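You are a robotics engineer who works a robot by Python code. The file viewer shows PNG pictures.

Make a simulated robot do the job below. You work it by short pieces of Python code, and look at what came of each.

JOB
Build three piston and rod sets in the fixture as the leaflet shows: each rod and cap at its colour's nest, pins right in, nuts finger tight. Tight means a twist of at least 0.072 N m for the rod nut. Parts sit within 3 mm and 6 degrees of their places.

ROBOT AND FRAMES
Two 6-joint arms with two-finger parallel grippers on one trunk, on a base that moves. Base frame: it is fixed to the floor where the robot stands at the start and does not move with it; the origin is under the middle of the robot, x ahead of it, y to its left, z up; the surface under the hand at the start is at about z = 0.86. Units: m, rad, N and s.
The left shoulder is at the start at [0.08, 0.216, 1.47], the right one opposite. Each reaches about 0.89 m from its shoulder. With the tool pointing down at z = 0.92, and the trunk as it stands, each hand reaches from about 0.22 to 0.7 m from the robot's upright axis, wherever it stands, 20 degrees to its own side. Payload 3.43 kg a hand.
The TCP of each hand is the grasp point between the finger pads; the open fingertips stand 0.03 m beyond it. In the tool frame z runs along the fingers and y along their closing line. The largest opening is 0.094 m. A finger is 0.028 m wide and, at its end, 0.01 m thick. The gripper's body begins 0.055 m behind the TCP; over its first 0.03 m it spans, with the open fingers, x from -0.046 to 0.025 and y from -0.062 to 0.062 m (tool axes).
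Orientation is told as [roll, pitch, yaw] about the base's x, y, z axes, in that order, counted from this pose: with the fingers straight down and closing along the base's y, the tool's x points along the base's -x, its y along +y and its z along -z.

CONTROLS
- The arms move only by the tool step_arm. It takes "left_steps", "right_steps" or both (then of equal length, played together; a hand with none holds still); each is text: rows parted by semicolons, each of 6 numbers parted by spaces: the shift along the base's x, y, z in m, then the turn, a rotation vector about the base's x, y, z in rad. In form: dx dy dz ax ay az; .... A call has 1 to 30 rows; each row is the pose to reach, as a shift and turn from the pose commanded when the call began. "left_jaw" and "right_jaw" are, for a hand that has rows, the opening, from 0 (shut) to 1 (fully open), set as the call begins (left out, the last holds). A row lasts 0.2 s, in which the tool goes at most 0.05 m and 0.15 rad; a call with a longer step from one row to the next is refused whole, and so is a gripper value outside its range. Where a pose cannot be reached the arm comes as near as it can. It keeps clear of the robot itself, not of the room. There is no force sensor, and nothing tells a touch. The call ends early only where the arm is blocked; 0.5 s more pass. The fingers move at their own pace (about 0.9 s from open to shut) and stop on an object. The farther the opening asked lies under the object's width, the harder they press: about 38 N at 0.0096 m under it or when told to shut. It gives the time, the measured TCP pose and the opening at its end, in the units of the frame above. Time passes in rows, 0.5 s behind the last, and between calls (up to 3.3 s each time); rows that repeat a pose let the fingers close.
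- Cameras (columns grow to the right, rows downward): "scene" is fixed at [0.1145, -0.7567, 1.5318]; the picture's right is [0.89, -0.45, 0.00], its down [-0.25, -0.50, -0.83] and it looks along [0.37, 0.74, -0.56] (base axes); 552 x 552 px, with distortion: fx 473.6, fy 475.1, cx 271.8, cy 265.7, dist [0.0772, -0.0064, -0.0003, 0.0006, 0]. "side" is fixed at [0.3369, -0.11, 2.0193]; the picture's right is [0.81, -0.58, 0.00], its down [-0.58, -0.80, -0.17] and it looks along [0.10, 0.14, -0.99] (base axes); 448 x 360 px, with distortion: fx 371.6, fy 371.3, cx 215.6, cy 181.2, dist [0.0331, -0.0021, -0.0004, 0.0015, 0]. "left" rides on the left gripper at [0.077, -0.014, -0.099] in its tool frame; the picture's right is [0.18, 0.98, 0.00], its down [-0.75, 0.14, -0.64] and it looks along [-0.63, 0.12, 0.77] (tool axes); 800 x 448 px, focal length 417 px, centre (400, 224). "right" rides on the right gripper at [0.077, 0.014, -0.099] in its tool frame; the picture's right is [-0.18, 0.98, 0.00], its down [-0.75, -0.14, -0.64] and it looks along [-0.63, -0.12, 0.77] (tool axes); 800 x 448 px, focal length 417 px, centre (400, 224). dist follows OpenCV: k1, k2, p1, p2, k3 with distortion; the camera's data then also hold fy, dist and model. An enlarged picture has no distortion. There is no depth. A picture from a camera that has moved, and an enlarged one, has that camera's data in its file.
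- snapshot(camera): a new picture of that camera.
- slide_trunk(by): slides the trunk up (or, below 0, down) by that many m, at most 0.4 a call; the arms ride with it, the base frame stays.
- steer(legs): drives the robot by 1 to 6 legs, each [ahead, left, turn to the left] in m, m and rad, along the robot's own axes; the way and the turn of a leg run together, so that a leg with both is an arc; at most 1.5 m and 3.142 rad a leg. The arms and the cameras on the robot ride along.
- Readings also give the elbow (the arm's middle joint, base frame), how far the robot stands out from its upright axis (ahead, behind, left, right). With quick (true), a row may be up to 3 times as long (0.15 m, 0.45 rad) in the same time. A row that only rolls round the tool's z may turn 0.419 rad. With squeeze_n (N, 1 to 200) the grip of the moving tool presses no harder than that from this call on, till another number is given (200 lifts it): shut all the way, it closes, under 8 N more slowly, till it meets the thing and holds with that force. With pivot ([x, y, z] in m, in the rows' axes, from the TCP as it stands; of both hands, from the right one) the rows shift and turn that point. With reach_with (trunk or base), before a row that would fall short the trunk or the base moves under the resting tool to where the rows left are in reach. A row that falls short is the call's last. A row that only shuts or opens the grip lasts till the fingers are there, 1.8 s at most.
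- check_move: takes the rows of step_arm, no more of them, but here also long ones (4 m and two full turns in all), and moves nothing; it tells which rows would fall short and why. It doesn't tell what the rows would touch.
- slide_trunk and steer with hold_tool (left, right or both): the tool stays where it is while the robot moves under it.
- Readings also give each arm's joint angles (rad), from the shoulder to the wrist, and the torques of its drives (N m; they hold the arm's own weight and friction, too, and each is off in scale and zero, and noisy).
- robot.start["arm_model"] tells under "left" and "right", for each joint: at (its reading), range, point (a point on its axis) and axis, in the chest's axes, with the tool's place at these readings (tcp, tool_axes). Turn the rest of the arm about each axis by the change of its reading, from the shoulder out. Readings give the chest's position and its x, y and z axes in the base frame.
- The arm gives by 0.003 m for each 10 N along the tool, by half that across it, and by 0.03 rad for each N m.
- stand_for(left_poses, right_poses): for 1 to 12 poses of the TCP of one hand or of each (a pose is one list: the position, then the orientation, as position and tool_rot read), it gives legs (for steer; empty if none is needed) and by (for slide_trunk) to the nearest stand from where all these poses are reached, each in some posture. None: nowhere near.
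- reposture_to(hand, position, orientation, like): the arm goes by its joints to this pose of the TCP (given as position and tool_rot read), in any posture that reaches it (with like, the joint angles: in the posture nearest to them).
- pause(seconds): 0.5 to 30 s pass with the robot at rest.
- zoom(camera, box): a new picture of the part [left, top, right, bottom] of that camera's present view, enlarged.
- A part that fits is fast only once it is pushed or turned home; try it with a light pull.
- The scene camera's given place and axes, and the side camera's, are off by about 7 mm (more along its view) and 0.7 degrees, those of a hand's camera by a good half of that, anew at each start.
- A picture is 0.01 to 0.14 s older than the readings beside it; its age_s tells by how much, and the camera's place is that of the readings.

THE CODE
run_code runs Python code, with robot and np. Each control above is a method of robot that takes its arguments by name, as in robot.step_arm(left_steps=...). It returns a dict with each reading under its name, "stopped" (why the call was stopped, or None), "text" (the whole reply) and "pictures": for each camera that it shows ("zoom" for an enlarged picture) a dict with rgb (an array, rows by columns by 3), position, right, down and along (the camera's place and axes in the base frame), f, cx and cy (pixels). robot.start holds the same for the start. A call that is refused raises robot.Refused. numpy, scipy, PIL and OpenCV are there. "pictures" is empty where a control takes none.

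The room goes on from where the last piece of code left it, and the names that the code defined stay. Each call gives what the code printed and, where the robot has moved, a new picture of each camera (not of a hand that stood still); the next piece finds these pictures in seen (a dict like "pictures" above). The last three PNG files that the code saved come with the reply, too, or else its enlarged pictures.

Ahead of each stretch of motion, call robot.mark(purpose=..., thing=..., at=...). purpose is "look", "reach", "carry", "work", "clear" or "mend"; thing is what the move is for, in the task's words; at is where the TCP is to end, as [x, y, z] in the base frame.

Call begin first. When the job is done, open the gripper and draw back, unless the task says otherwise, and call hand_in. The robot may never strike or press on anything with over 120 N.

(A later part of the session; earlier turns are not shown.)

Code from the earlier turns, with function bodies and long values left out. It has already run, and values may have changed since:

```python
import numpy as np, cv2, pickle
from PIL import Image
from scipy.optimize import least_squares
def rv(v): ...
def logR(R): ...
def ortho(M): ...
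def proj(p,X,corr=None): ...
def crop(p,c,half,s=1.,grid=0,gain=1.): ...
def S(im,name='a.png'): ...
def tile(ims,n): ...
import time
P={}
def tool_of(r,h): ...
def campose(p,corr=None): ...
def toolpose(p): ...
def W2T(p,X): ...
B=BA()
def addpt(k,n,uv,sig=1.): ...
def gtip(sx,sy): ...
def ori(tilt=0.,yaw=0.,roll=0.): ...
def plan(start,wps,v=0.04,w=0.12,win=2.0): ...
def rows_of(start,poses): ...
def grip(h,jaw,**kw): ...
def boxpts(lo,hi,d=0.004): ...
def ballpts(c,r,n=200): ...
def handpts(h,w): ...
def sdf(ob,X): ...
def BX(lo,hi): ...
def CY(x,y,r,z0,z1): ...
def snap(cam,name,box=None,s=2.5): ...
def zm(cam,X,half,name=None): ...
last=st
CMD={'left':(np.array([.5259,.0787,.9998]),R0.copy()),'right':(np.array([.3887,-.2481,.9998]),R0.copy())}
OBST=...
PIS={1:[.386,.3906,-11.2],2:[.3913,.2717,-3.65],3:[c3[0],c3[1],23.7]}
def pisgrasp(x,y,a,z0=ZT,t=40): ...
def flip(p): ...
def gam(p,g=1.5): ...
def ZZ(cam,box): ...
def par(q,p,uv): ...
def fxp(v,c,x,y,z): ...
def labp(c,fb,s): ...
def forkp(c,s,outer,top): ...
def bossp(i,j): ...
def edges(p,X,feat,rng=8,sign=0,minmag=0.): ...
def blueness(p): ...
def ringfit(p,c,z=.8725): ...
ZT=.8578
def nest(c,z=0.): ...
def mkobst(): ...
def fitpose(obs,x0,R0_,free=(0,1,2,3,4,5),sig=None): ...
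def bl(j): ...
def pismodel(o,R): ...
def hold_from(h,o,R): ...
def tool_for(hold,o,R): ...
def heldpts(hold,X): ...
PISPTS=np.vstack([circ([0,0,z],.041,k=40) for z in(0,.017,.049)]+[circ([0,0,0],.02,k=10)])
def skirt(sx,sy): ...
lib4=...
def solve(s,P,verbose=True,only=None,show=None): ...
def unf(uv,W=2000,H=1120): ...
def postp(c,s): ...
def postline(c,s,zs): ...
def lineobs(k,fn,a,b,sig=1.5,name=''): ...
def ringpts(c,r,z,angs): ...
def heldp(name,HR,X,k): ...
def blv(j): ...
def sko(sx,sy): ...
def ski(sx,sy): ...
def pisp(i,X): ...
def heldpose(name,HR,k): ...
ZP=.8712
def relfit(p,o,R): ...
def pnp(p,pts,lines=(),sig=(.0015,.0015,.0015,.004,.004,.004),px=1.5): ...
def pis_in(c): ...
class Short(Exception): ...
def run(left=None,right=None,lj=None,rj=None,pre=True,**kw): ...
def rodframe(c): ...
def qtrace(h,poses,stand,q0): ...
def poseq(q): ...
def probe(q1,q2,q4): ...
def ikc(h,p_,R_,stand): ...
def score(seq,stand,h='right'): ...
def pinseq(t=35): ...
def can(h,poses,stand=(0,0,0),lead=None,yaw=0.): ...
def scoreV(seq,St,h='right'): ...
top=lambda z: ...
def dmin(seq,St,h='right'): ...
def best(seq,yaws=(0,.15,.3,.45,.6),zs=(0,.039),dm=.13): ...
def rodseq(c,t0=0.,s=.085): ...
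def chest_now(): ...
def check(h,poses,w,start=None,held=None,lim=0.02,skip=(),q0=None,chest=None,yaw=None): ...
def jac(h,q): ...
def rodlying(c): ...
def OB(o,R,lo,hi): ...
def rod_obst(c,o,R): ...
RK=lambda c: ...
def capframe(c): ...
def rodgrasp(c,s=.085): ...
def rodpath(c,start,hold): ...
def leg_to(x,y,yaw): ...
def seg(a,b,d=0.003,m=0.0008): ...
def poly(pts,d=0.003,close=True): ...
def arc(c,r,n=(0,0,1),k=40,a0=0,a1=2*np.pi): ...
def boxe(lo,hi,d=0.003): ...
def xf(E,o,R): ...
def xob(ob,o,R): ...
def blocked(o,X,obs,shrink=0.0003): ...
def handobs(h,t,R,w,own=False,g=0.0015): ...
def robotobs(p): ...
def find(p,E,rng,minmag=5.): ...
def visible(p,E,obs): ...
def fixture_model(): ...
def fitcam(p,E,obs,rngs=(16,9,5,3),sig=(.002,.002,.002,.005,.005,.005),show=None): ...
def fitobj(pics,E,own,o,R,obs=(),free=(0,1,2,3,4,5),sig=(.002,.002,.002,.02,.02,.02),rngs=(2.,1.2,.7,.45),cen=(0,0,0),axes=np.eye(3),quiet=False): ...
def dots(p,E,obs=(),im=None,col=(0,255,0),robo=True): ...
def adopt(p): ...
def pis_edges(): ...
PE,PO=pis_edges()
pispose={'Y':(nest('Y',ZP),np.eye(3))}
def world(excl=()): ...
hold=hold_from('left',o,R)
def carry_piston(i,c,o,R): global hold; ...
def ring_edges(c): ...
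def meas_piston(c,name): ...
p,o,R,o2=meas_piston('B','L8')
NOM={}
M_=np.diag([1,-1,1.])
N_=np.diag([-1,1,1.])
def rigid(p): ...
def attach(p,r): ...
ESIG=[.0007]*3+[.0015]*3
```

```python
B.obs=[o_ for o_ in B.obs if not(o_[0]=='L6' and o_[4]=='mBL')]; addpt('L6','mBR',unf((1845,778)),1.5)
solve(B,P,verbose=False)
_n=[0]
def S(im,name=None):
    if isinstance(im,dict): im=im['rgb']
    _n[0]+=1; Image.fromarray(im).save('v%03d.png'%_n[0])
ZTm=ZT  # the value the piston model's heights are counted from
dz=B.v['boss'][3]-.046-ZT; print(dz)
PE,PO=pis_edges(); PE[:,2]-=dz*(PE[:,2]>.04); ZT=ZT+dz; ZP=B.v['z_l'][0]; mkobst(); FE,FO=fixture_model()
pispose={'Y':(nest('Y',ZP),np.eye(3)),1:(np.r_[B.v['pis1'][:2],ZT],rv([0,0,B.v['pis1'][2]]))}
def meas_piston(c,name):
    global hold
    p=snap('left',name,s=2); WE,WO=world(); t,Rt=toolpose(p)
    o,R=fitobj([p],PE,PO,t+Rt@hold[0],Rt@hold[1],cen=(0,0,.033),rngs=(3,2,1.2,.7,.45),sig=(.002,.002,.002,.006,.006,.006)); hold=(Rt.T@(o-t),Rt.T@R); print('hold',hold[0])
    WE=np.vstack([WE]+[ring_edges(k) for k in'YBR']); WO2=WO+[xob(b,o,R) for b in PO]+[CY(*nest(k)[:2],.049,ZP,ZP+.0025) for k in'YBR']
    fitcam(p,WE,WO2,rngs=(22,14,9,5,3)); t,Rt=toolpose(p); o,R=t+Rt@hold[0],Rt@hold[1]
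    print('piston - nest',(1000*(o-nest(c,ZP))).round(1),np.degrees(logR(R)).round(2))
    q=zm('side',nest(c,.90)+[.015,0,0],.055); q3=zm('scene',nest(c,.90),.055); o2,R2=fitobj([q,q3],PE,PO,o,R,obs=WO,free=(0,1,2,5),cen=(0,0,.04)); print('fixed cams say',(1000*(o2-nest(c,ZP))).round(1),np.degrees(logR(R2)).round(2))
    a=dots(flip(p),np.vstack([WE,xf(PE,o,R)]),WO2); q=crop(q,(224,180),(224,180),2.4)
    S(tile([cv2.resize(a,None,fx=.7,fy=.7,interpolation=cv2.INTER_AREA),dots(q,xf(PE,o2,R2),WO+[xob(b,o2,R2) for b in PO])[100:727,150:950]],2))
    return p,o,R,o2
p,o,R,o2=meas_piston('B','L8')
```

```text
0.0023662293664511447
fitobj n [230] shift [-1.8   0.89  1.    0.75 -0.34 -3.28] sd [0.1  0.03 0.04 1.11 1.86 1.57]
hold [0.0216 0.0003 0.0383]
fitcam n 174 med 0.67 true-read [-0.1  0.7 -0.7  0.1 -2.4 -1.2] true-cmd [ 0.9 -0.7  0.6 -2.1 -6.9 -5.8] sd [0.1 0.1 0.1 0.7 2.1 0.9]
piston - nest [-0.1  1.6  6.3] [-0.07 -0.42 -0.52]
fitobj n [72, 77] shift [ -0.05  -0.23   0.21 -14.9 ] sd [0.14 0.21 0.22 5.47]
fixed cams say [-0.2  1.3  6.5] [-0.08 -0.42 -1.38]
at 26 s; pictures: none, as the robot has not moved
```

```python
def S(im,name=None):
    if isinstance(im,dict): im=im['rgb']
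    k=2000/max(im.shape[:2])
    if k<1: print('picture scaled by',k); im=cv2.resize(im,None,fx=k,fy=k,interpolation=cv2.INTER_AREA)[:2000,:2000]
    _n[0]+=1; Image.fromarray(im).save('v%03d.png'%_n[0])
S(np.array(Image.open('v001.png')))
solve(B,P)
for k in('fx','post','fork','boss','sk','gs','gf','z_l','z_m','z_e','z_h','z_n','z_t'): print(k,B.v[k],(1000*B.sd[k]).round(1))
```

```text
picture scaled by 0.8928571428571429
side0 n 50 rms 0.98 [('hBR', [-1.8, 2.9]), ('lr2', [0.3, -2.7])]
scene0 n 50 rms 0.77 []
right0 n 19 rms 1.04 [] [-0.1  0.1 -0.   0.4 -0.2 -0.5] total [ 0.2 -0.1  0.2  0.3 -0.8 -0.9]
left0 n 22 rms 1.26 [] [-0.3  0.1  0.2 -0.7 -0.3  1. ] total [-0.   0.4  0.1 -0.7 -0.9  1.7]
L1 n 33 rms 1.51 [('labB11', [-4.8, -0.3])] [ 0.6 -0.7  0.4  1.3  0.1 -3.5] total [ 0.8 -0.6  0.4  1.2 -0.4 -3.3]
side1 n 30 rms 0.62 []
scene1 n 12 rms 0.61 []
L2 n 7 rms 1.78 [] [ 0.4  0.1 -1.   0.4  1.   0.1] total [ 0.5  0.2 -1.   0.4  0.6  0.3]
L3 n 15 rms 2.11 [] [-0.2  1.  -0.  -0.7 -0.   0.2] total [ 0.   1.3 -0.  -0.6 -0.6  0.7]
side3 n 4 rms 4.82 [('held', [-5.5, -6.2])]
R1 n 7 rms 1.82 [] [ 0.6 -0.3 -0.4 -0.2  0.6  0.5] total [ 0.9 -0.5 -0.1 -0.2 -0.   0.1]
R2 n 5 rms 0.71 [] [-0.2  0.1  0.4  0.  -0.3  0.1] total [-0.  -0.2  0.8 -0.1 -1.  -0.2]
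L6 n 29 rms 2.14 [('labY1-1', [6.0, 4.0]), ('labR0-1', [5.0, 0.9])] [-0.8 -0.2  0.5 -0.3 -0.2  1.1] total [-0.6  0.1  0.5 -0.  -0.8  1.8]
  edge L3 postYL 2 mean 0.1 rms 0.3
  edge L3 postYR 2 mean 2.2 rms 2.3
  edge L2 postBL 2 mean 0.2 rms 0.5
scene [ 1.5 -1.5  7.7 -2.4 -0.1 -0.9] [1.3 1.4 2.2 1.2 1.1 1.3]
side [-5.6  0.7  4.1  2.8  3.1 -5.8] [2.2 2.2 2.2 1.9 1.9 0.7]
left [ 0.9 -2.6  4.7 -5.4  0.3  6.3] [0.2 0.4 0.7 1.7 1.4 0.9]
right [-3.4  0.7  4.1  2.4 -3.7 -1.3] [0.2 0.4 0.7 2.4 1.8 0.9]
dq left [ 0.7  0.  -0.2 -0.2  0.7 -0.2] [1.2 1.1 1.2 1.  1.2 1.2]
dq right [ 0.4  0.6 -0.  -0.  -0.  -0.1] [1.1 1.1 1.3 1.2 1.4 1.3]
fx [ 0.5294  0.2549 -0.0002  0.135 ] [0.9 0.8 0.5 0.3]
post [0.0632 0.0175 0.874 ] [0.5 0.1 0.8]
fork [-0.014   0.0282  0.0464  1.0208  1.0323] [0.3 0.2 0.2 0.7 0.7]
boss [0.0293 0.0107 0.0139 0.9062] [0.1 0.1 0.1 0.7]
sk [0.0256 0.032  0.0492 0.0236 0.0292] [0.2 0.2 0.7 0.2 0.1]
gs [ 0.024   0.0395  0.0217 -0.0638] [0.7 0.5 0.3 0.7]
gf [0.0137 0.0007 0.0297] [0.2 0.2 0.5]
z_l [0.8736] [0.7]
z_m [0.8806] [0.8]
z_e [0.8779] [0.8]
z_h [0.8875] [0.8]
z_n [0.879] [0.9]
z_t [0.8674] [0.9]
at 26 s; pictures: v002.png
```

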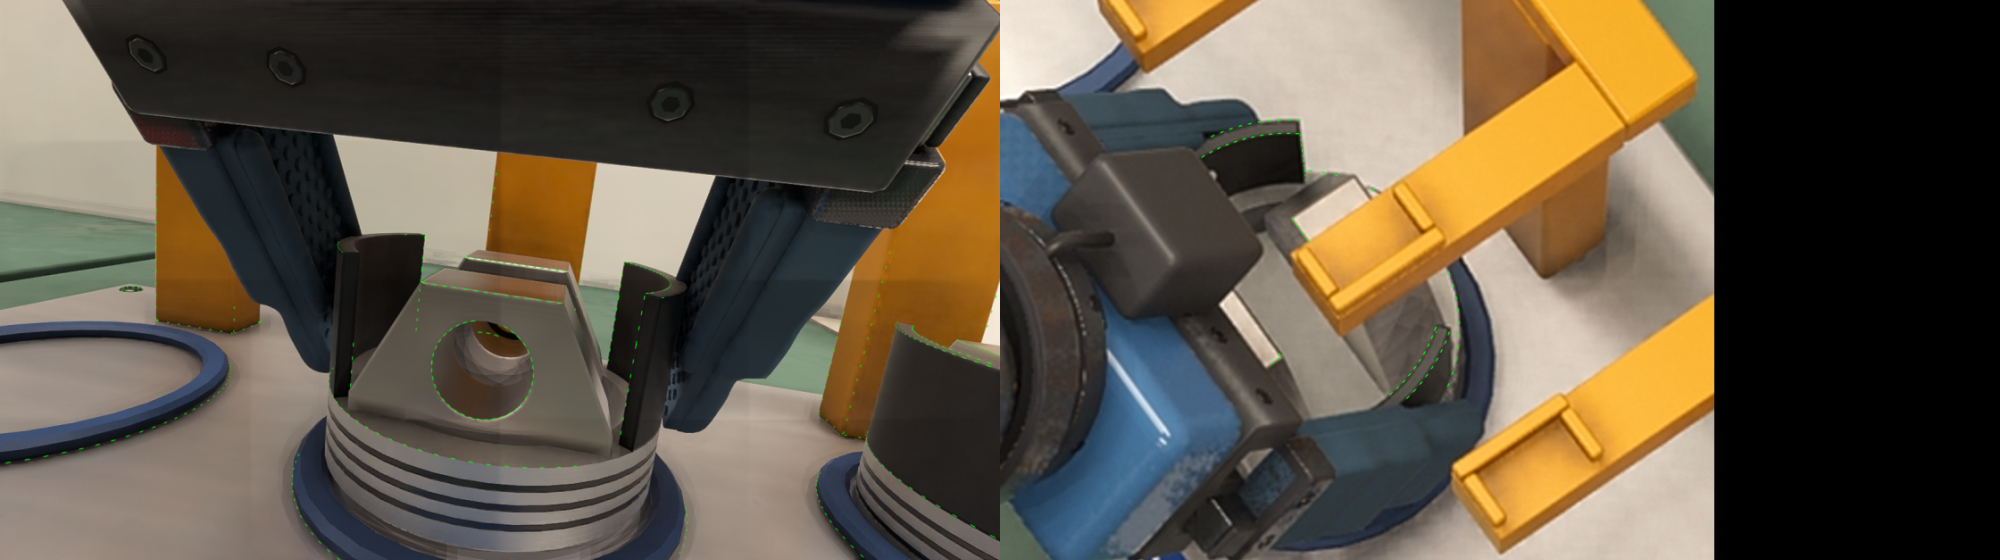

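```python
exec(lib4.replace("max_nfev=15","max_nfev=60").split("def solve")[1].join(["def solve",""]))
solve(B,P,verbose=False); print({k:B.v[k].round(4).tolist() for k in('fx','boss','z_l','fork')})
def seat_piston(c,p,o,R,dyaw=0.):
    adopt(p); hd=hold_from('left',o,rv([0,0,np.radians(dyaw)])@R); h0=o[2]-ZP
    ps=[tool_for(hd,nest(c,ZP+z_),np.eye(3)) for z_ in(h0-.0015,.003,.0008,-.0008)]
    robot.mark(purpose='carry',thing='piston',at=ps[-1][0].tolist()); run(left=ps)
o_=o.copy(); o_[1]-=.00015
seat_piston('B',p,o_,R,-.2)
p,o,R,o2=meas_piston('B','L9')
```

```text
{'fx': [0.5294, 0.2549, -0.0002, 0.135], 'boss': [0.0293, 0.0107, 0.0139, 0.9062], 'z_l': [0.8736], 'fork': [-0.014, 0.0282, 0.0464, 1.0208, 1.0323]}
left t 27.2 cmd [0.522  0.2549 0.916 ] err mm [ 1.4 -0.8  1.4] mrad [-0.6 -0.7  4.9] w 0.0837 q [-0.34  0.57  0.    1.47 -0.06 -1.35  0.1 ] tq [-0.22 18.49  3.1   8.47 -0.47  0.83 -0.06]
fitobj n [233] shift [ 0.01 -0.01  0.01  0.11 -0.84 -0.09] sd [0.11 0.03 0.04 1.05 1.98 1.53]
hold [0.0216 0.0003 0.0383]
fitcam n 173 med 0.62 true-read [-0.5  0.7 -0.7  3.6  0.5 -0.4] true-cmd [ 0.9 -0.1  1.   2.5  1.2  5.6] sd [0.1 0.1 0.  0.6 1.8 0.9]
piston - nest [0.9 0.2 0.2] [0.15 0.02 0.52]
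fitobj n [85, 64] shift [ -0.15  -0.2    0.25 -15.44] sd [0.15 0.2  0.24 5.58]
fixed cams say [ 0.7 -0.   0.4] [ 0.15  0.02 -0.37]
picture scaled by 0.8928571428571429
at 27 s; pictures: scene, left, side, v003.png
```

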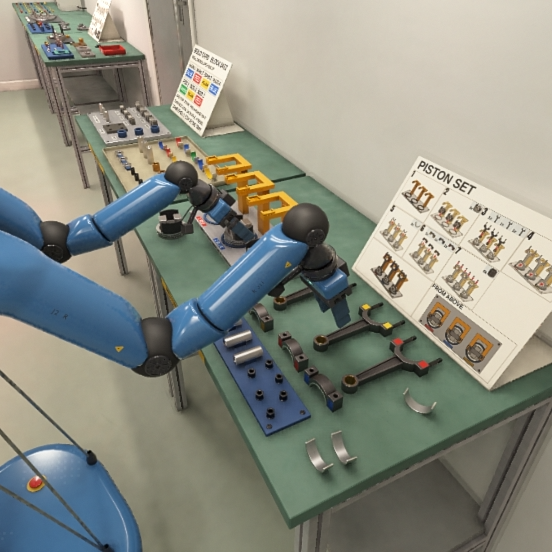

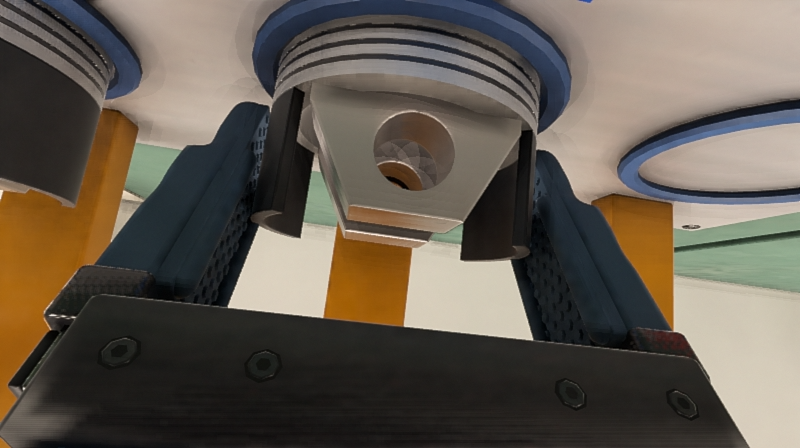

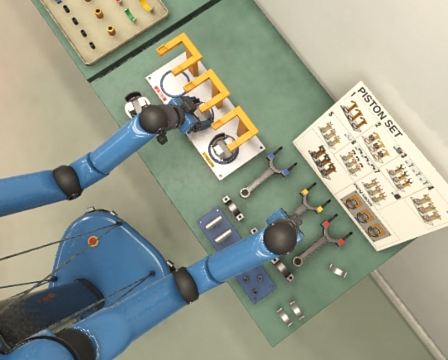

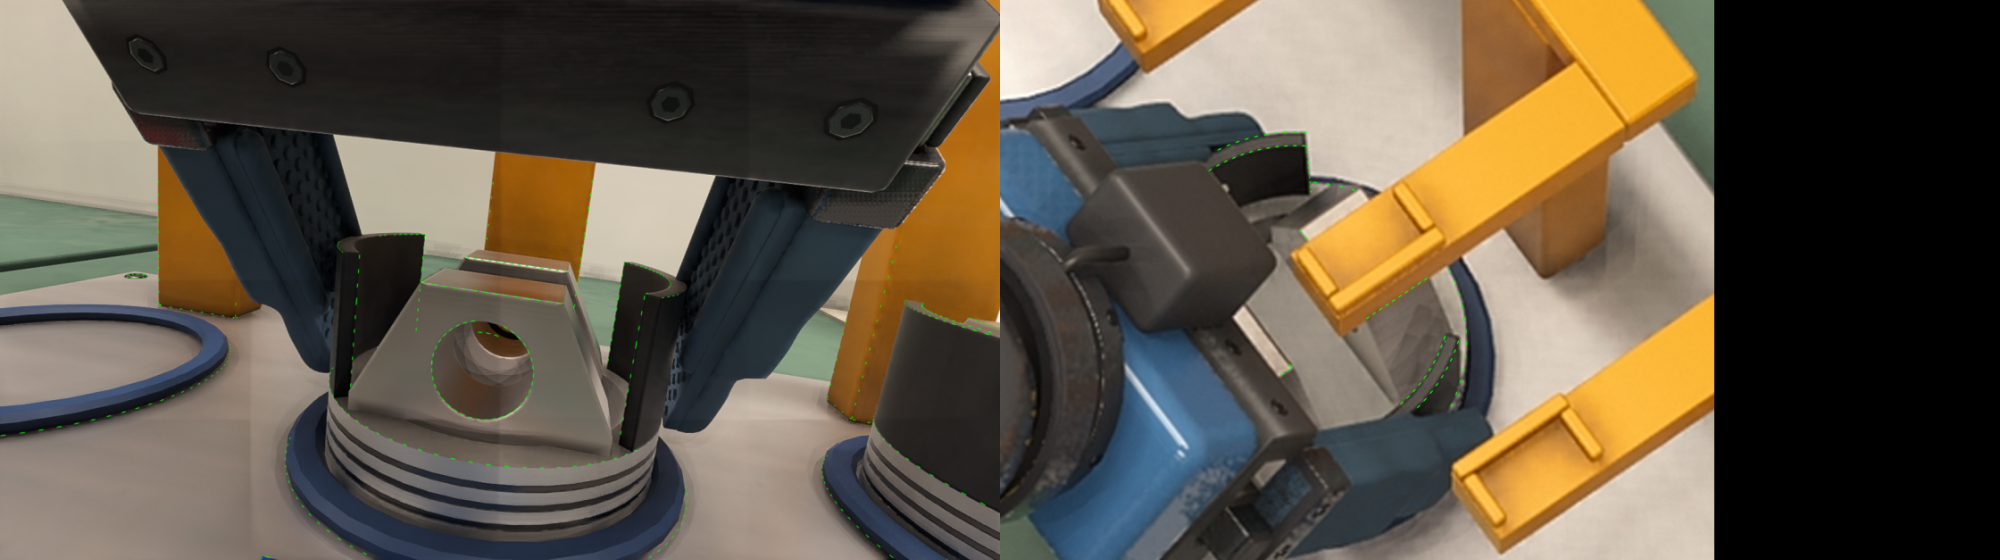

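```python
pis_in('Y');pis_in('B'); pispose['B']=(nest('B',ZP)+[.0007,0,0],np.eye(3))
x,y,a=B.v['pis1']; PIS[1]=[x,y,np.degrees(a)]; OBST['pis1']=CY(x,y,.041,ZT,ZT+.0492)
p0,Rh=CMD['left']; CMD['left']=(p0+[.0007,0,0],Rh); p0=CMD['left'][0]
g,Rg=pisgrasp(*PIS[1],z0=ZT); pre=g-.05*Rg[:,2]+[0,0,.02]
ps=plan(CMD['left'],[(p0+[-.05,0,.045],Rh,.03),([.385,.345,.985],ori(40,-8)),(pre,Rg),(g,Rg,.022)],v=.042)
check('left',ps,.094)
robot.mark(purpose='clear',thing='piston',at=p0.tolist()); grip('left',1.0)
robot.mark(purpose='reach',thing='piston',at=g.tolist()); run(left=ps); r=grip('left',0.6)
p=snap('left','L10',s=1.5); WE,WO=world([1]); fitcam(p,WE,WO+[xob(b,*pispose[1]) for b in PO])
o,R=fitobj([p],PE,PO,*pispose[1],obs=WO,cen=(0,0,.033),rngs=(3,2,1.2,.7,.45),sig=(.002,.002,.001,.005,.005,.02)); print(o-pispose[1][0],np.degrees(logR(R)))
S(dots(flip(p),np.vstack([WE,xf(PE,o,R)]),WO+[xob(b,o,R) for b in PO]))
```

```text
12 rows; ik err 0.0000 margin 0.25 maxdq 0.13 q [ 0.05  0.23  0.    1.96  0.31 -1.56 -0.4 ] | finger-pisB 5.8@2, finger-pis1 6.0@11, finger-plate 7.9@1, finger-table 12.5@12, body-forkRB 14.0@1, body-forkLB 15.0@1
left t 28.2 cmd [0.5227 0.2549 0.916 ] err mm [-0.8 -1.3  0.3] mrad [-0.7  3.3  3.9] w 0.0941 q [-0.34  0.57  0.    1.46 -0.06 -1.34  0.1 ] tq [-0.71 18.83  3.09  8.15 -0.29  0.91 -0.06]
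left t 30.9 cmd [0.3765 0.3931 0.9047] err mm [-0.3 -0.7 -1.7] mrad [3.1 3.6 6.2] w 0.0941 q [ 0.04  0.23  0.    1.96  0.3  -1.56 -0.39] tq [-1.24 12.02  2.92  7.78 -0.03  0.91 -0.02]
left t 31.6 cmd [0.3765 0.3931 0.9047] err mm [-0.  -0.7 -2.1] mrad [1.5 3.9 4.9] w 0.0839 q [ 0.04  0.23  0.    1.96  0.3  -1.56 -0.39] tq [-1.22 12.66  3.    7.53  0.05  0.83 -0.07]
fitcam n 172 med 0.34 true-read [ 1.7  1.4 -0.3  0.5  0.1 -4.5] true-cmd [ 2.1  0.6 -1.8  2.9  3.7  2. ] sd [0.9 1.1 0.6 1.2 3.3 5.2]
fitobj n [218] shift [ 1.79  0.61 -0.44 -0.67  0.3  -9.88] sd [0.14 0.04 0.06 1.6  2.14 1.92]
[ 0.0018  0.0006 -0.0004] [ -0.0397   0.0133 -11.7522]
at 32 s; pictures: scene, left, side, v004.png
```

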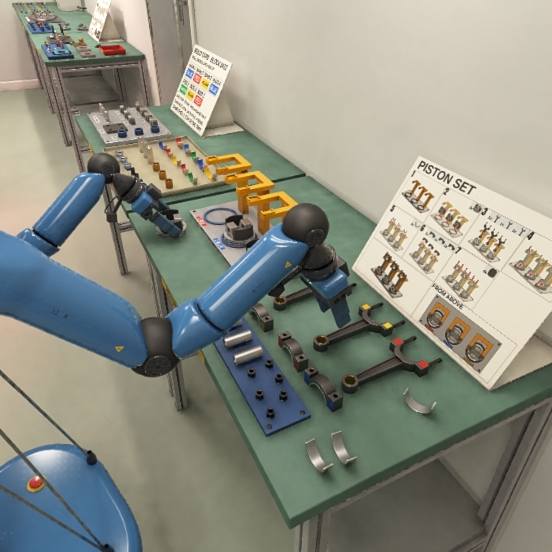

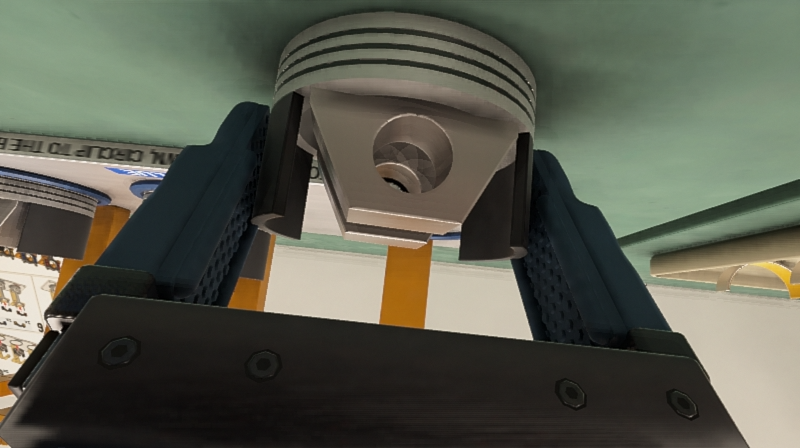

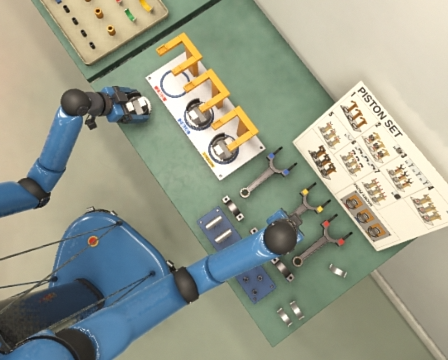

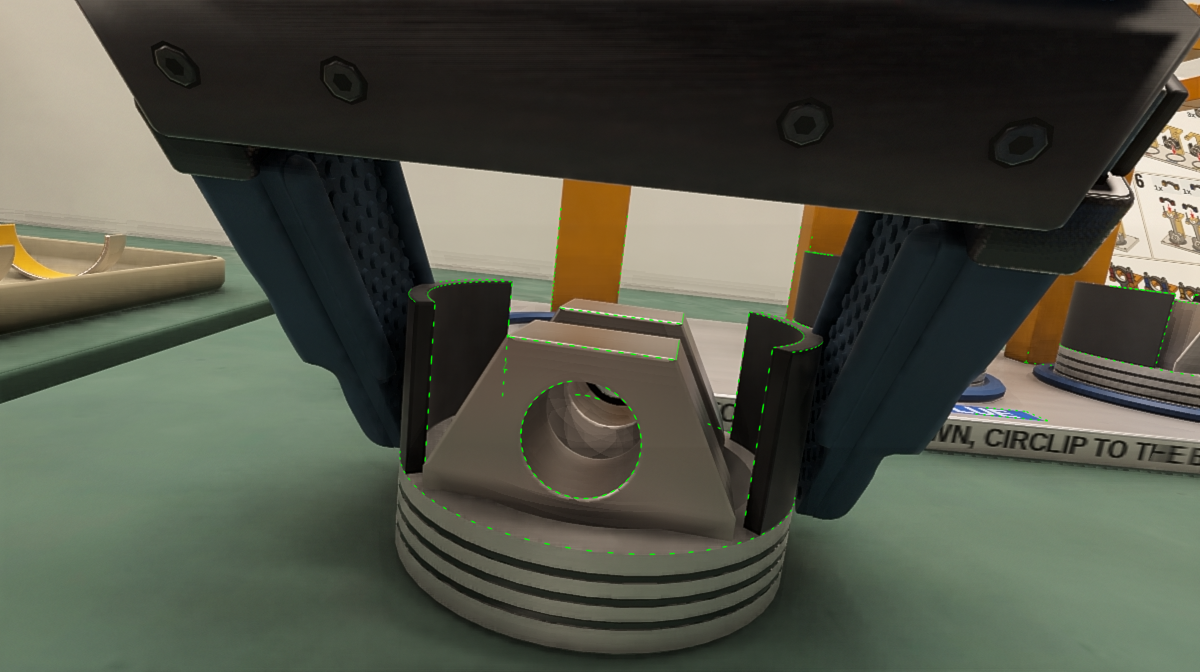

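```python
adopt(p); hold=hold_from('left',o,R); print(hold[0]); o=pispose[1][0]+[.0002,.0001,0]; CMD['left']=tool_for(hold,o,R)
carry_piston(1,'R',o,R); p,o,R,o2=meas_piston('R','L11')
```

```text
[ 0.0204 -0.0001  0.0391]
8 rows; ik err 0.0000 margin 0.40 maxdq 0.14 q [-0.08  0.58  0.    1.46  0.1  -1.36 -0.14] | held-plate 3.0@8, held-table 3.1@1, body-forkRR 8.8@7, body-forkLR 9.0@7
left t 34.3 cmd [0.5204 0.3898 0.9236] err mm [-1.3 -0.3  3.7] mrad [ 0.3 -0.9  0.7] w 0.0839 q [-0.09  0.58  0.    1.48  0.1  -1.37 -0.14] tq [-0.93 20.57  3.11  9.64 -0.1   1.43 -0.09]
fitobj n [234] shift [-0.11 -0.    0.08  0.53 -1.44 -0.52] sd [0.11 0.03 0.04 1.04 1.89 1.5 ]
hold [ 0.0204 -0.0001  0.039 ]
fitcam n 133 med 0.84 true-read [ 0.   0.7 -1.7 -0.5  0.3 -0. ] true-cmd [-1.2  0.3  2.2 -0.1  0.4  2.4] sd [0.2 0.1 0.1 1.5 2.8 1.4]
piston - nest [-1.3  0.3  9.2] [ 0.03 -0.06  0.11]
fitobj n [84, 111] shift [  0.4    0.06   0.04 -16.45] sd [0.13 0.21 0.2  6.19]
fixed cams say [-0.9  0.4  9.3] [ 0.03 -0.06 -0.83]
picture scaled by 0.8928571428571429
at 34 s; pictures: scene, left, side, v005.png
```

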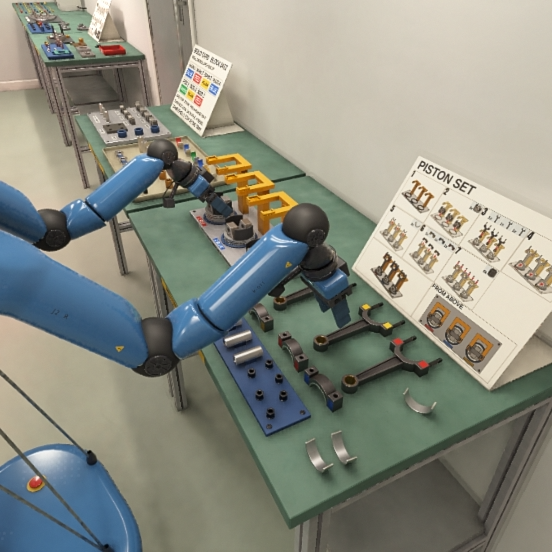

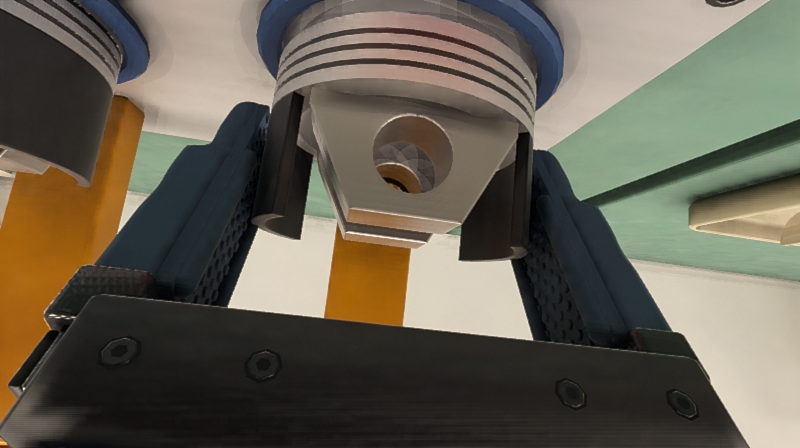

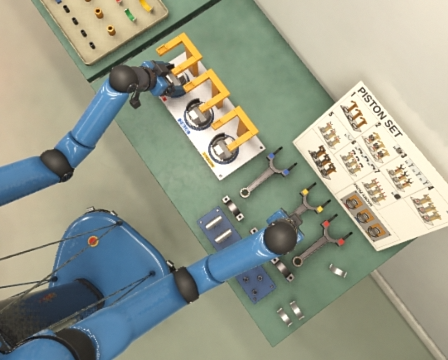

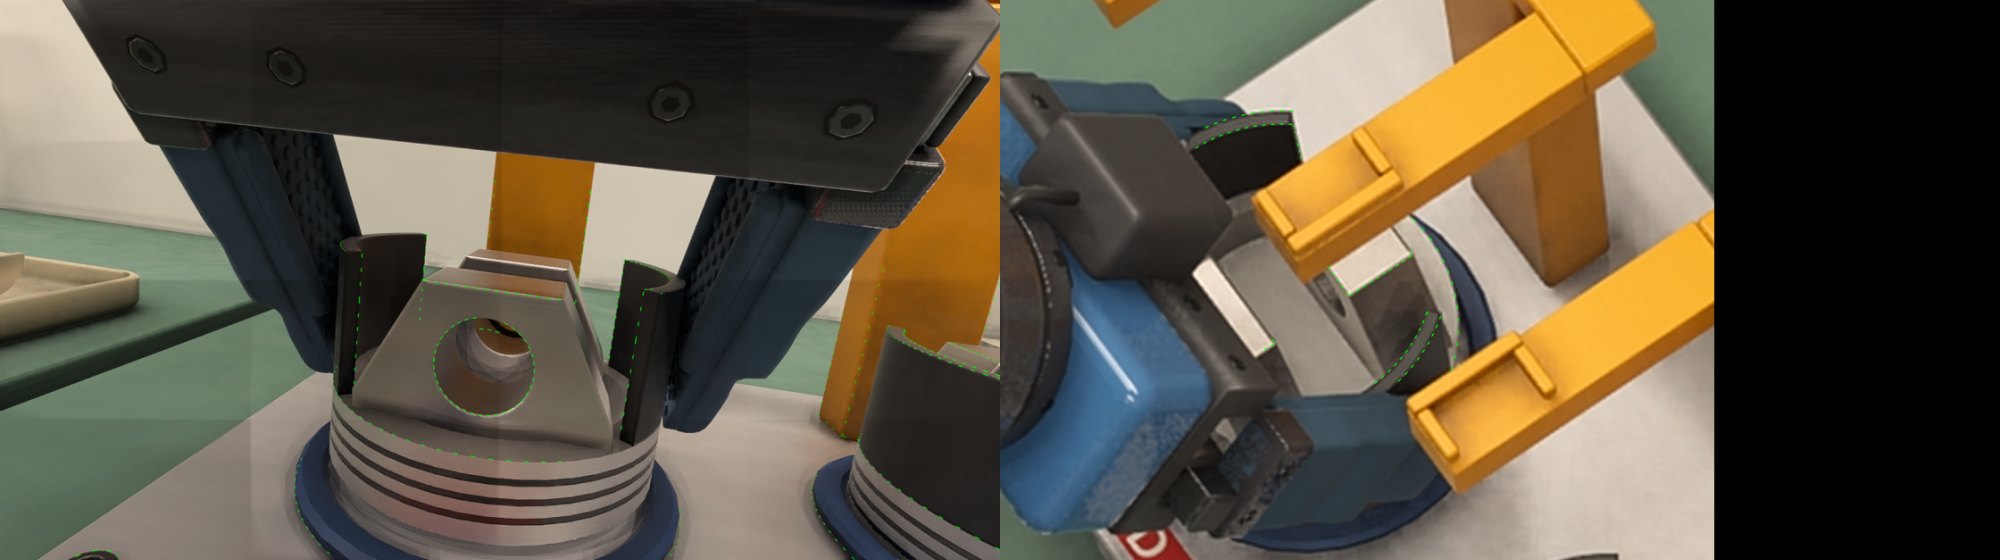

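```python
o_=o.copy(); o_[0]+=.0005
seat_piston('R',p,o_,R,0.)
p,o,R,o2=meas_piston('R','L12')
```

```text
left t 35.3 cmd [0.5201 0.3898 0.9158] err mm [-0.6 -1.8  0.8] mrad [ 0.  -3.3  2.5] w 0.0839 q [-0.09  0.57  0.    1.46  0.1  -1.34 -0.14] tq [-0.82 18.36  2.93  8.19  0.06  1.04 -0.08]
fitobj n [232] shift [0.01 0.   0.01 0.03 0.7  0.11] sd [0.11 0.03 0.04 1.04 1.9  1.51]
hold [ 0.0204 -0.0001  0.039 ]
fitcam n 135 med 0.63 true-read [-0.   1.6 -0.3 -0.6  2.8  0.2] true-cmd [-0.1 -0.2  0.8  0.3 -0.4  2.4] sd [0.1 0.1 0.1 1.3 2.9 1.4]
piston - nest [-0.6 -0.2  0. ] [0.02 0.02 0.14]
fitobj n [81, 110] shift [  0.29  -0.18   0.37 -17.86] sd [0.13 0.22 0.2  7.56]
fixed cams say [-0.3 -0.4  0.4] [ 0.02  0.02 -0.88]
picture scaled by 0.8928571428571429
at 35 s; pictures: scene, left, side, v006.png
```

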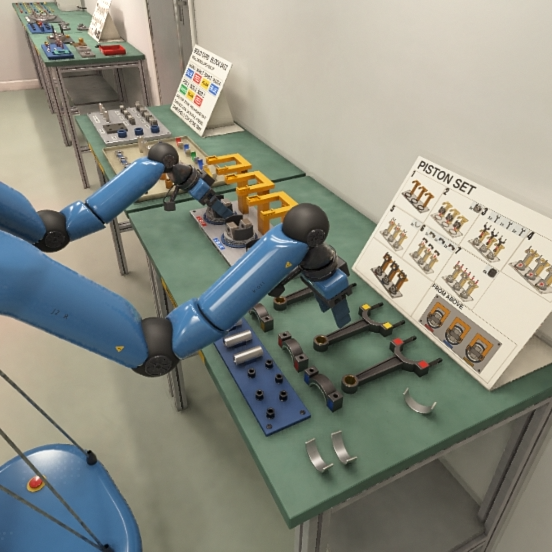

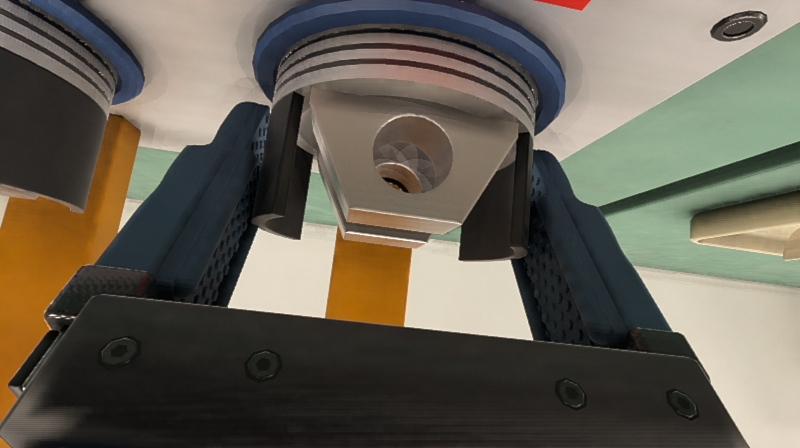

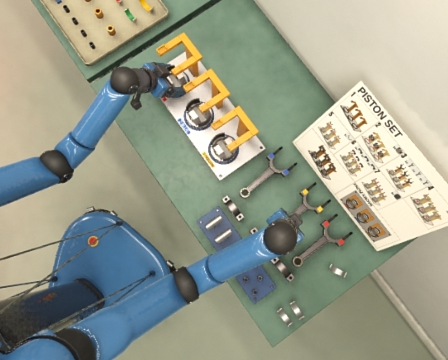

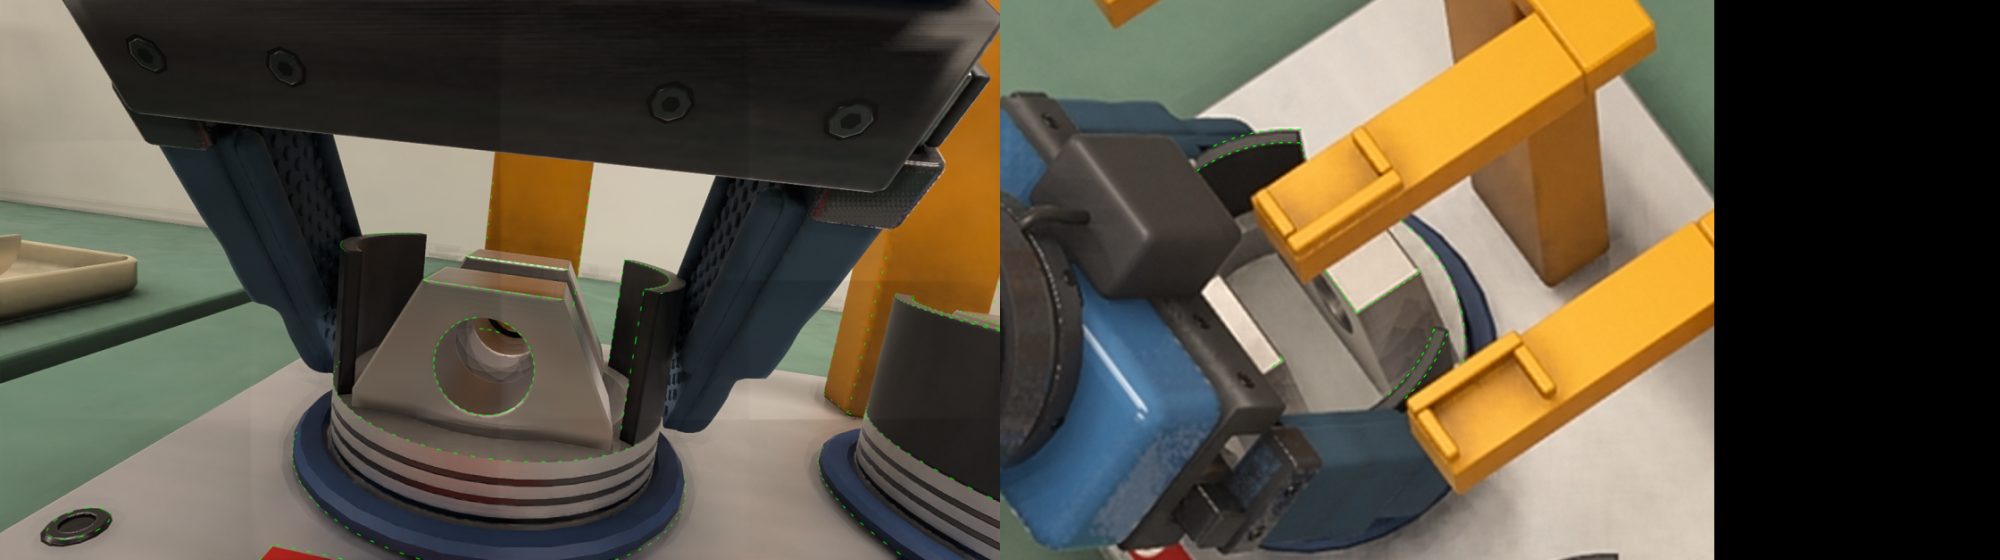

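```python
pis_in('R'); pispose['R']=(nest('R',ZP)+[-.0004,-.0003,0],np.eye(3))
p0,Rh=CMD['left']; PARK=(np.array([.46,.54,1.055]),ori(50,-45))
ps=plan(CMD['left'],[(p0+[-.055,0,.05],Rh,.03),([.44,.47,1.01],ori(45,-18)),PARK],v=.042)
check('left',ps,.094)
robot.mark(purpose='clear',thing='piston',at=PARK[0].tolist()); grip('left',1.0)
run(left=ps[:4]+[] if False else ps) if False else None
print(robot.check_move(left_steps=rows_of(CMD['left'],ps))['text'])
r=run(left=ps)
p=snap('left','L13',s=2); WE,WO=world(); fitcam(p,WE,WO); S(dots(flip(p),WE,WO))
```

```text
11 rows; ik err 0.0000 margin 0.20 maxdq 0.14 q [ 0.38  0.89  0.    1.22  0.89 -1.8  -1.05] | finger-pisR 5.7@2, finger-plate 8.0@1, body-forkRR 16.3@1, body-forkLR 16.8@1
left t 36.3 cmd [0.5201 0.3898 0.9158] err mm [-1.2 -1.3  1.1] mrad [ 0.  -3.3  2.5] w 0.0939 q [-0.09  0.57  0.    1.46  0.1  -1.34 -0.14] tq [-0.99 18.1   2.96  8.29 -0.21  0.94 -0.03]
every row is in reach
left t 39.6 cmd [0.46  0.54  1.055] err mm [ 1.  -0.9 -0.3] mrad [-3.8 -6.5 -1.3] w 0.0939 q [ 0.38  0.89  0.    1.23  0.9  -1.8  -1.05] tq [-1.14 22.17  3.09  7.12  0.48  0.76 -0.11]
fitcam n 808 med 0.54 true-read [-1.7  1.8  0.1  2.6 -1.6  2. ] true-cmd [-0.9  0.8  0.2 -1.5 -7.9  0.9] sd [0.3 0.2 0.2 0.4 1.2 0.8]
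at 40 s; pictures: scene, left, side, v007.png
```

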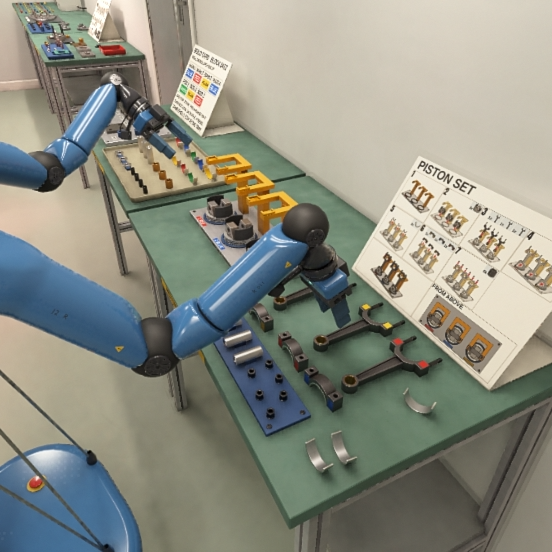

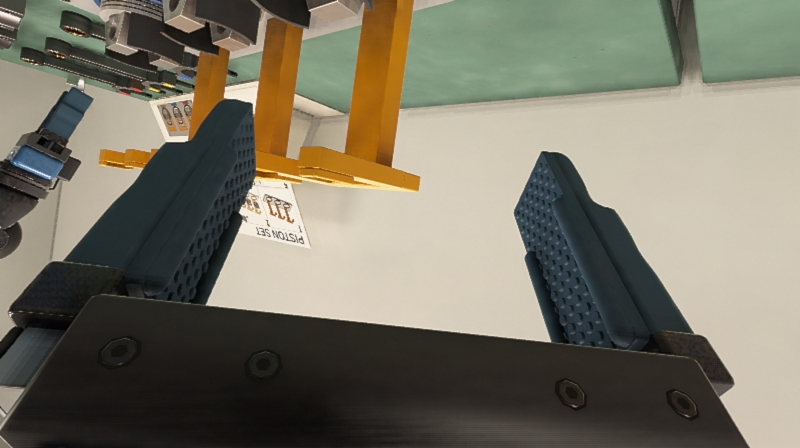

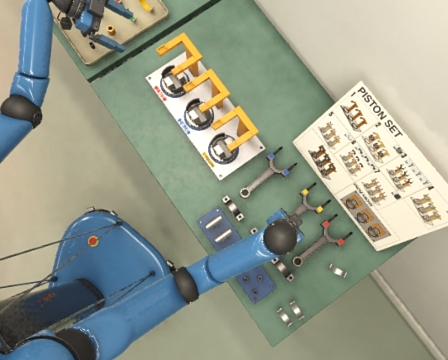

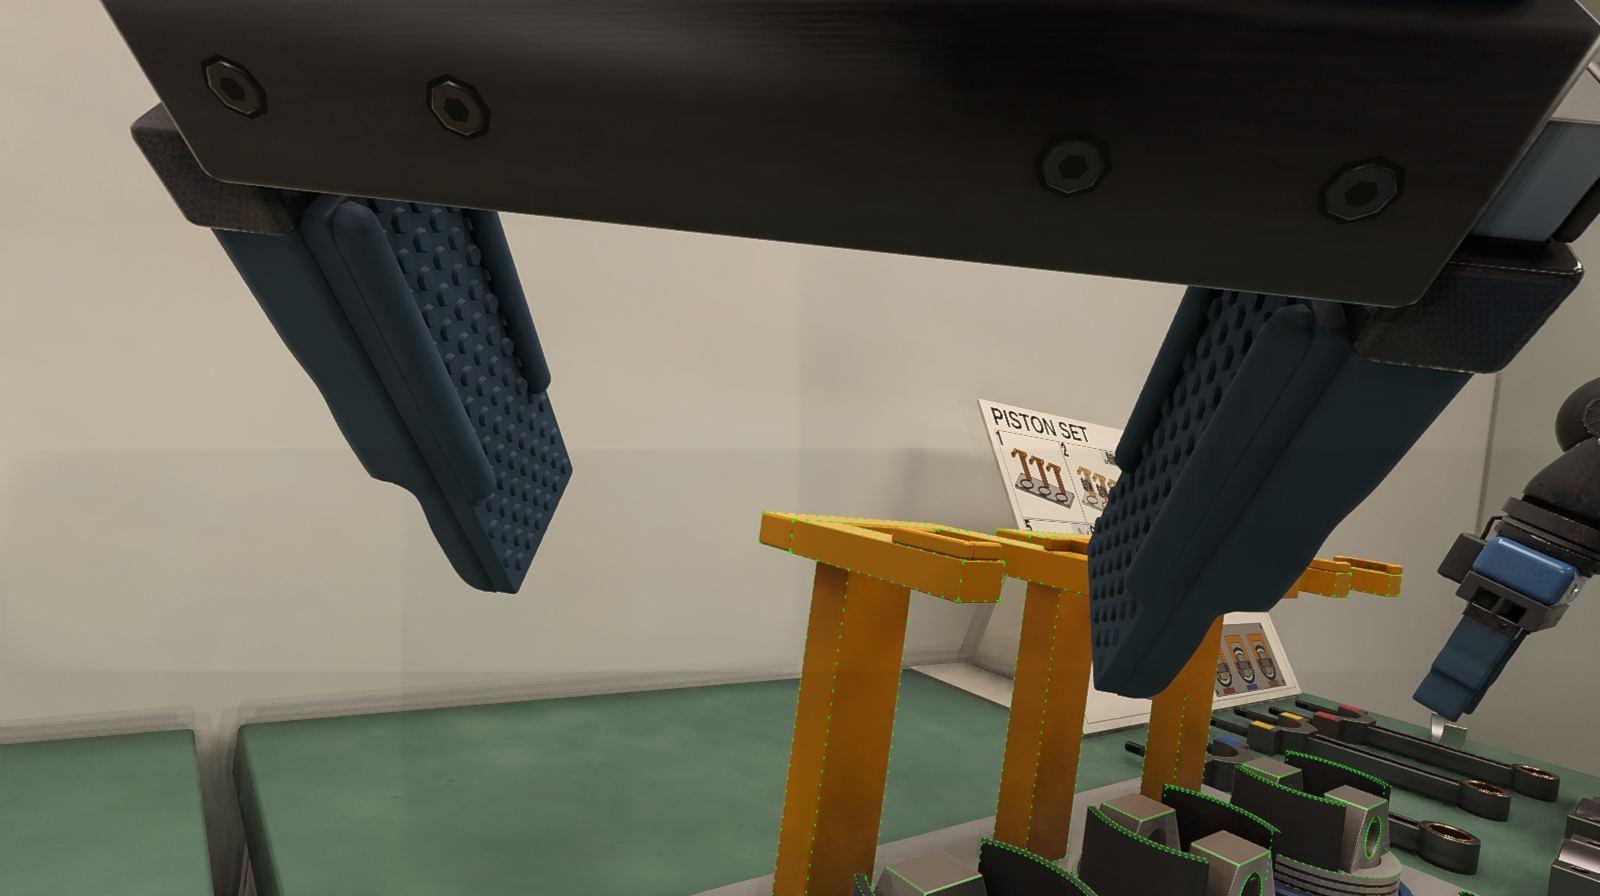

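```python
_ro=robotobs
def robotobs(p):
    if p.get('old') and p['cam'] in('scene','side'): return []
    if p.get('old'): return handobs(p['cam'],*toolpose(p),p['w'],True)
    return _ro(p)
for k in P: P[k]['old']=True
def sil(c,r,z0,z1,cam,d=.003,axis=2):
    "the two outline edges of an upright cylinder as seen from cam (part frame)"
    ax=np.eye(3)[axis]; c=np.array(c,float); v=cam-c; v-=ax*(v@ax); L=np.linalg.norm(v); v/=L; u=np.cross(ax,v); a=np.arccos(min(r/L,1)); c=c-ax*(c@ax)
    return np.vstack([seg(c+r*(np.cos(a)*v+s_*np.sin(a)*u)+ax*z0,c+r*(np.cos(a)*v+s_*np.sin(a)*u)+ax*z1,d) for s_ in(1,-1)])
RD=dict(t=.0102,ts=.0089,zs=.147,zb=.1278,w=.0416,rb=.0257,zn=.1126,wn=.0115,zk=.1224,wk=.0237,rs=.015,ri=.0101,sh=.0066,w0=.008,w1=.011,ys=.034,rst=.004,zt=.1865,m0=.1335,m1=.1465,mw=.0065)
def segn(a,b,n):
    a,b=np.array(a,float),np.array(b,float);t=(b-a)/np.linalg.norm(b-a); s=(np.arange(n)+.5)/n; return np.c_[a+np.outer(s,b-a),np.tile(t,(n,1))]
def rod_edges(D,cam):
    E=[]; sx=np.sign(cam[0])
    for s in(1,-1):
        out=[(s*D['wn'],D['zn']),(s*D['wk'],D['zk']),(s*D['rb'],D['zb']),(s*D['w'],D['zb']),(s*D['w'],D['zs']),(s*D['rb'],D['zs'])]
        for x in(D['t'],-D['t']):
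            for (a,b),n in zip(zip(out[:-1],out[1:]),(7,2,7,9,7)): E.append(segn([x,*a],[x,*b],n))
        for a in out[3:]: E.append(segn([-D['t'],*a],[D['t'],*a],8))
        m=[(s*D['ys']-D['mw'],D['m0']),(s*D['ys']+D['mw'],D['m0']),(s*D['ys']+D['mw'],D['m1']),(s*D['ys']-D['mw'],D['m1'])]
        for i in(0,1,3): E.append(segn([sx*D['t'],*m[i]],[sx*D['t'],*m[(i+1)%4]],5))
        for x in(D['sh'],-D['sh']): E.append(segn([x,s*D['w0'],.015],[x,s*D['w1'],D['zn']-.002],30))
        ax=np.array([0,s*D['ys'],0]); v=(cam-ax)*[1,1,0]; v/=np.linalg.norm(v); u=np.array([-v[1],v[0],0])
        for s2 in(1,-1): E.append(segn(ax+s2*D['rst']*u+[0,0,D['zs']+.002],ax+s2*D['rst']*u+[0,0,D['zt']-.002],14))
    E.append(segn([sx*D['t'],-D['wn'],D['zn']],[sx*D['t'],D['wn'],D['zn']],9))
    for x in(D['t'],-D['t']): E.append(arc([x,0,D['zs']],D['rb'],(1,0,0),30,np.pi*1.04,np.pi*1.96))
    for x in(D['ts'],-D['ts']): E.append(arc([x,0,0],D['rs'],(1,0,0),36,np.pi*.75,np.pi*2.25))
    E.append(arc([sx*D['ts'],0,0],D['ri'],(1,0,0),30))
    return np.vstack(E)
def rod_own(D):
    t=D['t']; O=[('cyl',np.zeros(3),D['rs'],D['ts'],rv([0,np.pi/2,0])),BX([-D['sh'],-D['w0'],.014],[D['sh'],D['w0'],.05]),BX([-D['sh'],-.009,.05],[D['sh'],.009,.085]),BX([-D['sh'],-.0101,.085],[D['sh'],.0101,.113]),BX([-t,-D['wn'],D['zn']],[t,D['wn'],D['zs']-D['rb']])]
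    for s in(1,-1):
        y=sorted([s*D['rb'],s*D['w']]); O+=[BX([-t,y[0],D['zb']],[t,y[1],D['zs']]),CY(0,s*D['ys'],D['rst'],D['zs'],D['zt'])]
        for a in(.3,.55,.8,1.05): O.append(('box',np.array([0,s*.0298*np.sin(a),D['zs']-.0298*np.cos(a)]),np.array([t,.0045,.0038]),rv([s*a,0,0])))
    return O
def fitgen(pics,build,x0,sig,rngs=(1.5,1.,.6,.4)):
    "build(x,p) -> edges in the world, things that hide them"
    x0=np.array(x0,float);sig=np.array(sig,float);x=x0.copy()
    for rng in rngs:
        Dd=[]
        for p in pics:
            W,O=build(x,p,True); ok=visible(p,W,O+robotobs(p))
            if ok.sum()<2: continue
            k=abs(p['f'])*1e-3/np.median(np.linalg.norm(W[ok,:3]-campose(p)[0],axis=1)); rr=max(2.,rng*k); Dd.append((p,ok,*find(p,W[ok],rr),max(1.,rr/3)))
        f=lambda x:np.concatenate([w*((proj(p,build(x,p,False)[0][ok,:3])-uv)*N).sum(1)/s for p,ok,uv,N,w,s in Dd]+[(x-x0)/sig*1.5])
        s_=least_squares(f,x,x_scale=1e-3,loss='cauchy',max_nfev=12); x=s_.x
    return x,np.sqrt(np.diag(np.linalg.inv(s_.jac.T@s_.jac)))*1.5
keysD=list(RD)
def lyingpose(x,y,a,D,zt):
    tl=(D['t']-D['ts'])/.1276; return np.array([x,y,zt+D['ts']+.015*tl]),rv([0,0,a])@rv([0,np.pi/2-tl,0])
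def build(x,p,full):
    D=dict(zip(keysD,x[10:])); E=[];O=[]
    for i,c in enumerate('YBR'):
        if c=='B' and p is P['scene0']: continue
        o,R=lyingpose(*x[3*i:3*i+3],D,x[9]); E.append(xf(rod_edges(D,R.T@(campose(p)[0]-o)),o,R))
        if full: O+=[xob(b,o,R) for b in rod_own(D)]
    return np.vstack(E),O
x0=np.r_[np.concatenate([[*rodframe(c)[0][:2],np.radians(rodframe(c)[1])] for c in'YBR']),ZT,list(RD.values())]
t0=time.time(); x,sd=fitgen([P['scene0'],P['side0'],P['R1'],P['R2']],build,x0,[.001,.001,.01]*3+[.001]+[.0007]*len(RD)); print(time.time()-t0)
print(x[:10],(x-x0)[:10]*1000); RD=dict(zip(keysD,x[10:])); print({k:round(1000*v_,2) for k,v_ in RD.items()})
RODL={c:lyingpose(*x[3*i:3*i+3],RD,x[9]) for i,c in enumerate('YBR')}; ZT2=x[9]
W_,O_=build(x,P['R1'],True); S(dots(crop(gam(P['R1'],1.4),(1000,350),(1000,350),1),W_,O_))
```

```text
31.623234272003174
[ 0.5175 -0.1779  0.0553  0.5031 -0.0308  0.0901  0.5092 -0.2892  0.0349  0.8591] [-0.2196 -0.5832  4.344   0.2675 -0.5463  5.4603 -0.0513 -0.2828  1.8836 -1.0514]
{'t': np.float64(10.45), 'ts': np.float64(9.27), 'zs': np.float64(147.87), 'zb': np.float64(128.08), 'w': np.float64(41.77), 'rb': np.float64(25.41), 'zn': np.float64(113.0), 'wn': np.float64(11.32), 'zk': np.float64(123.45), 'wk': np.float64(24.36), 'rs': np.float64(14.88), 'ri': np.float64(10.15), 'sh': np.float64(6.97), 'w0': np.float64(7.97), 'w1': np.float64(11.35), 'ys': np.float64(34.07), 'rst': np.float64(3.75), 'zt': np.float64(186.5), 'm0': np.float64(133.3), 'm1': np.float64(146.5), 'mw': np.float64(6.6)}
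at 40 s; pictures: v008.png
```

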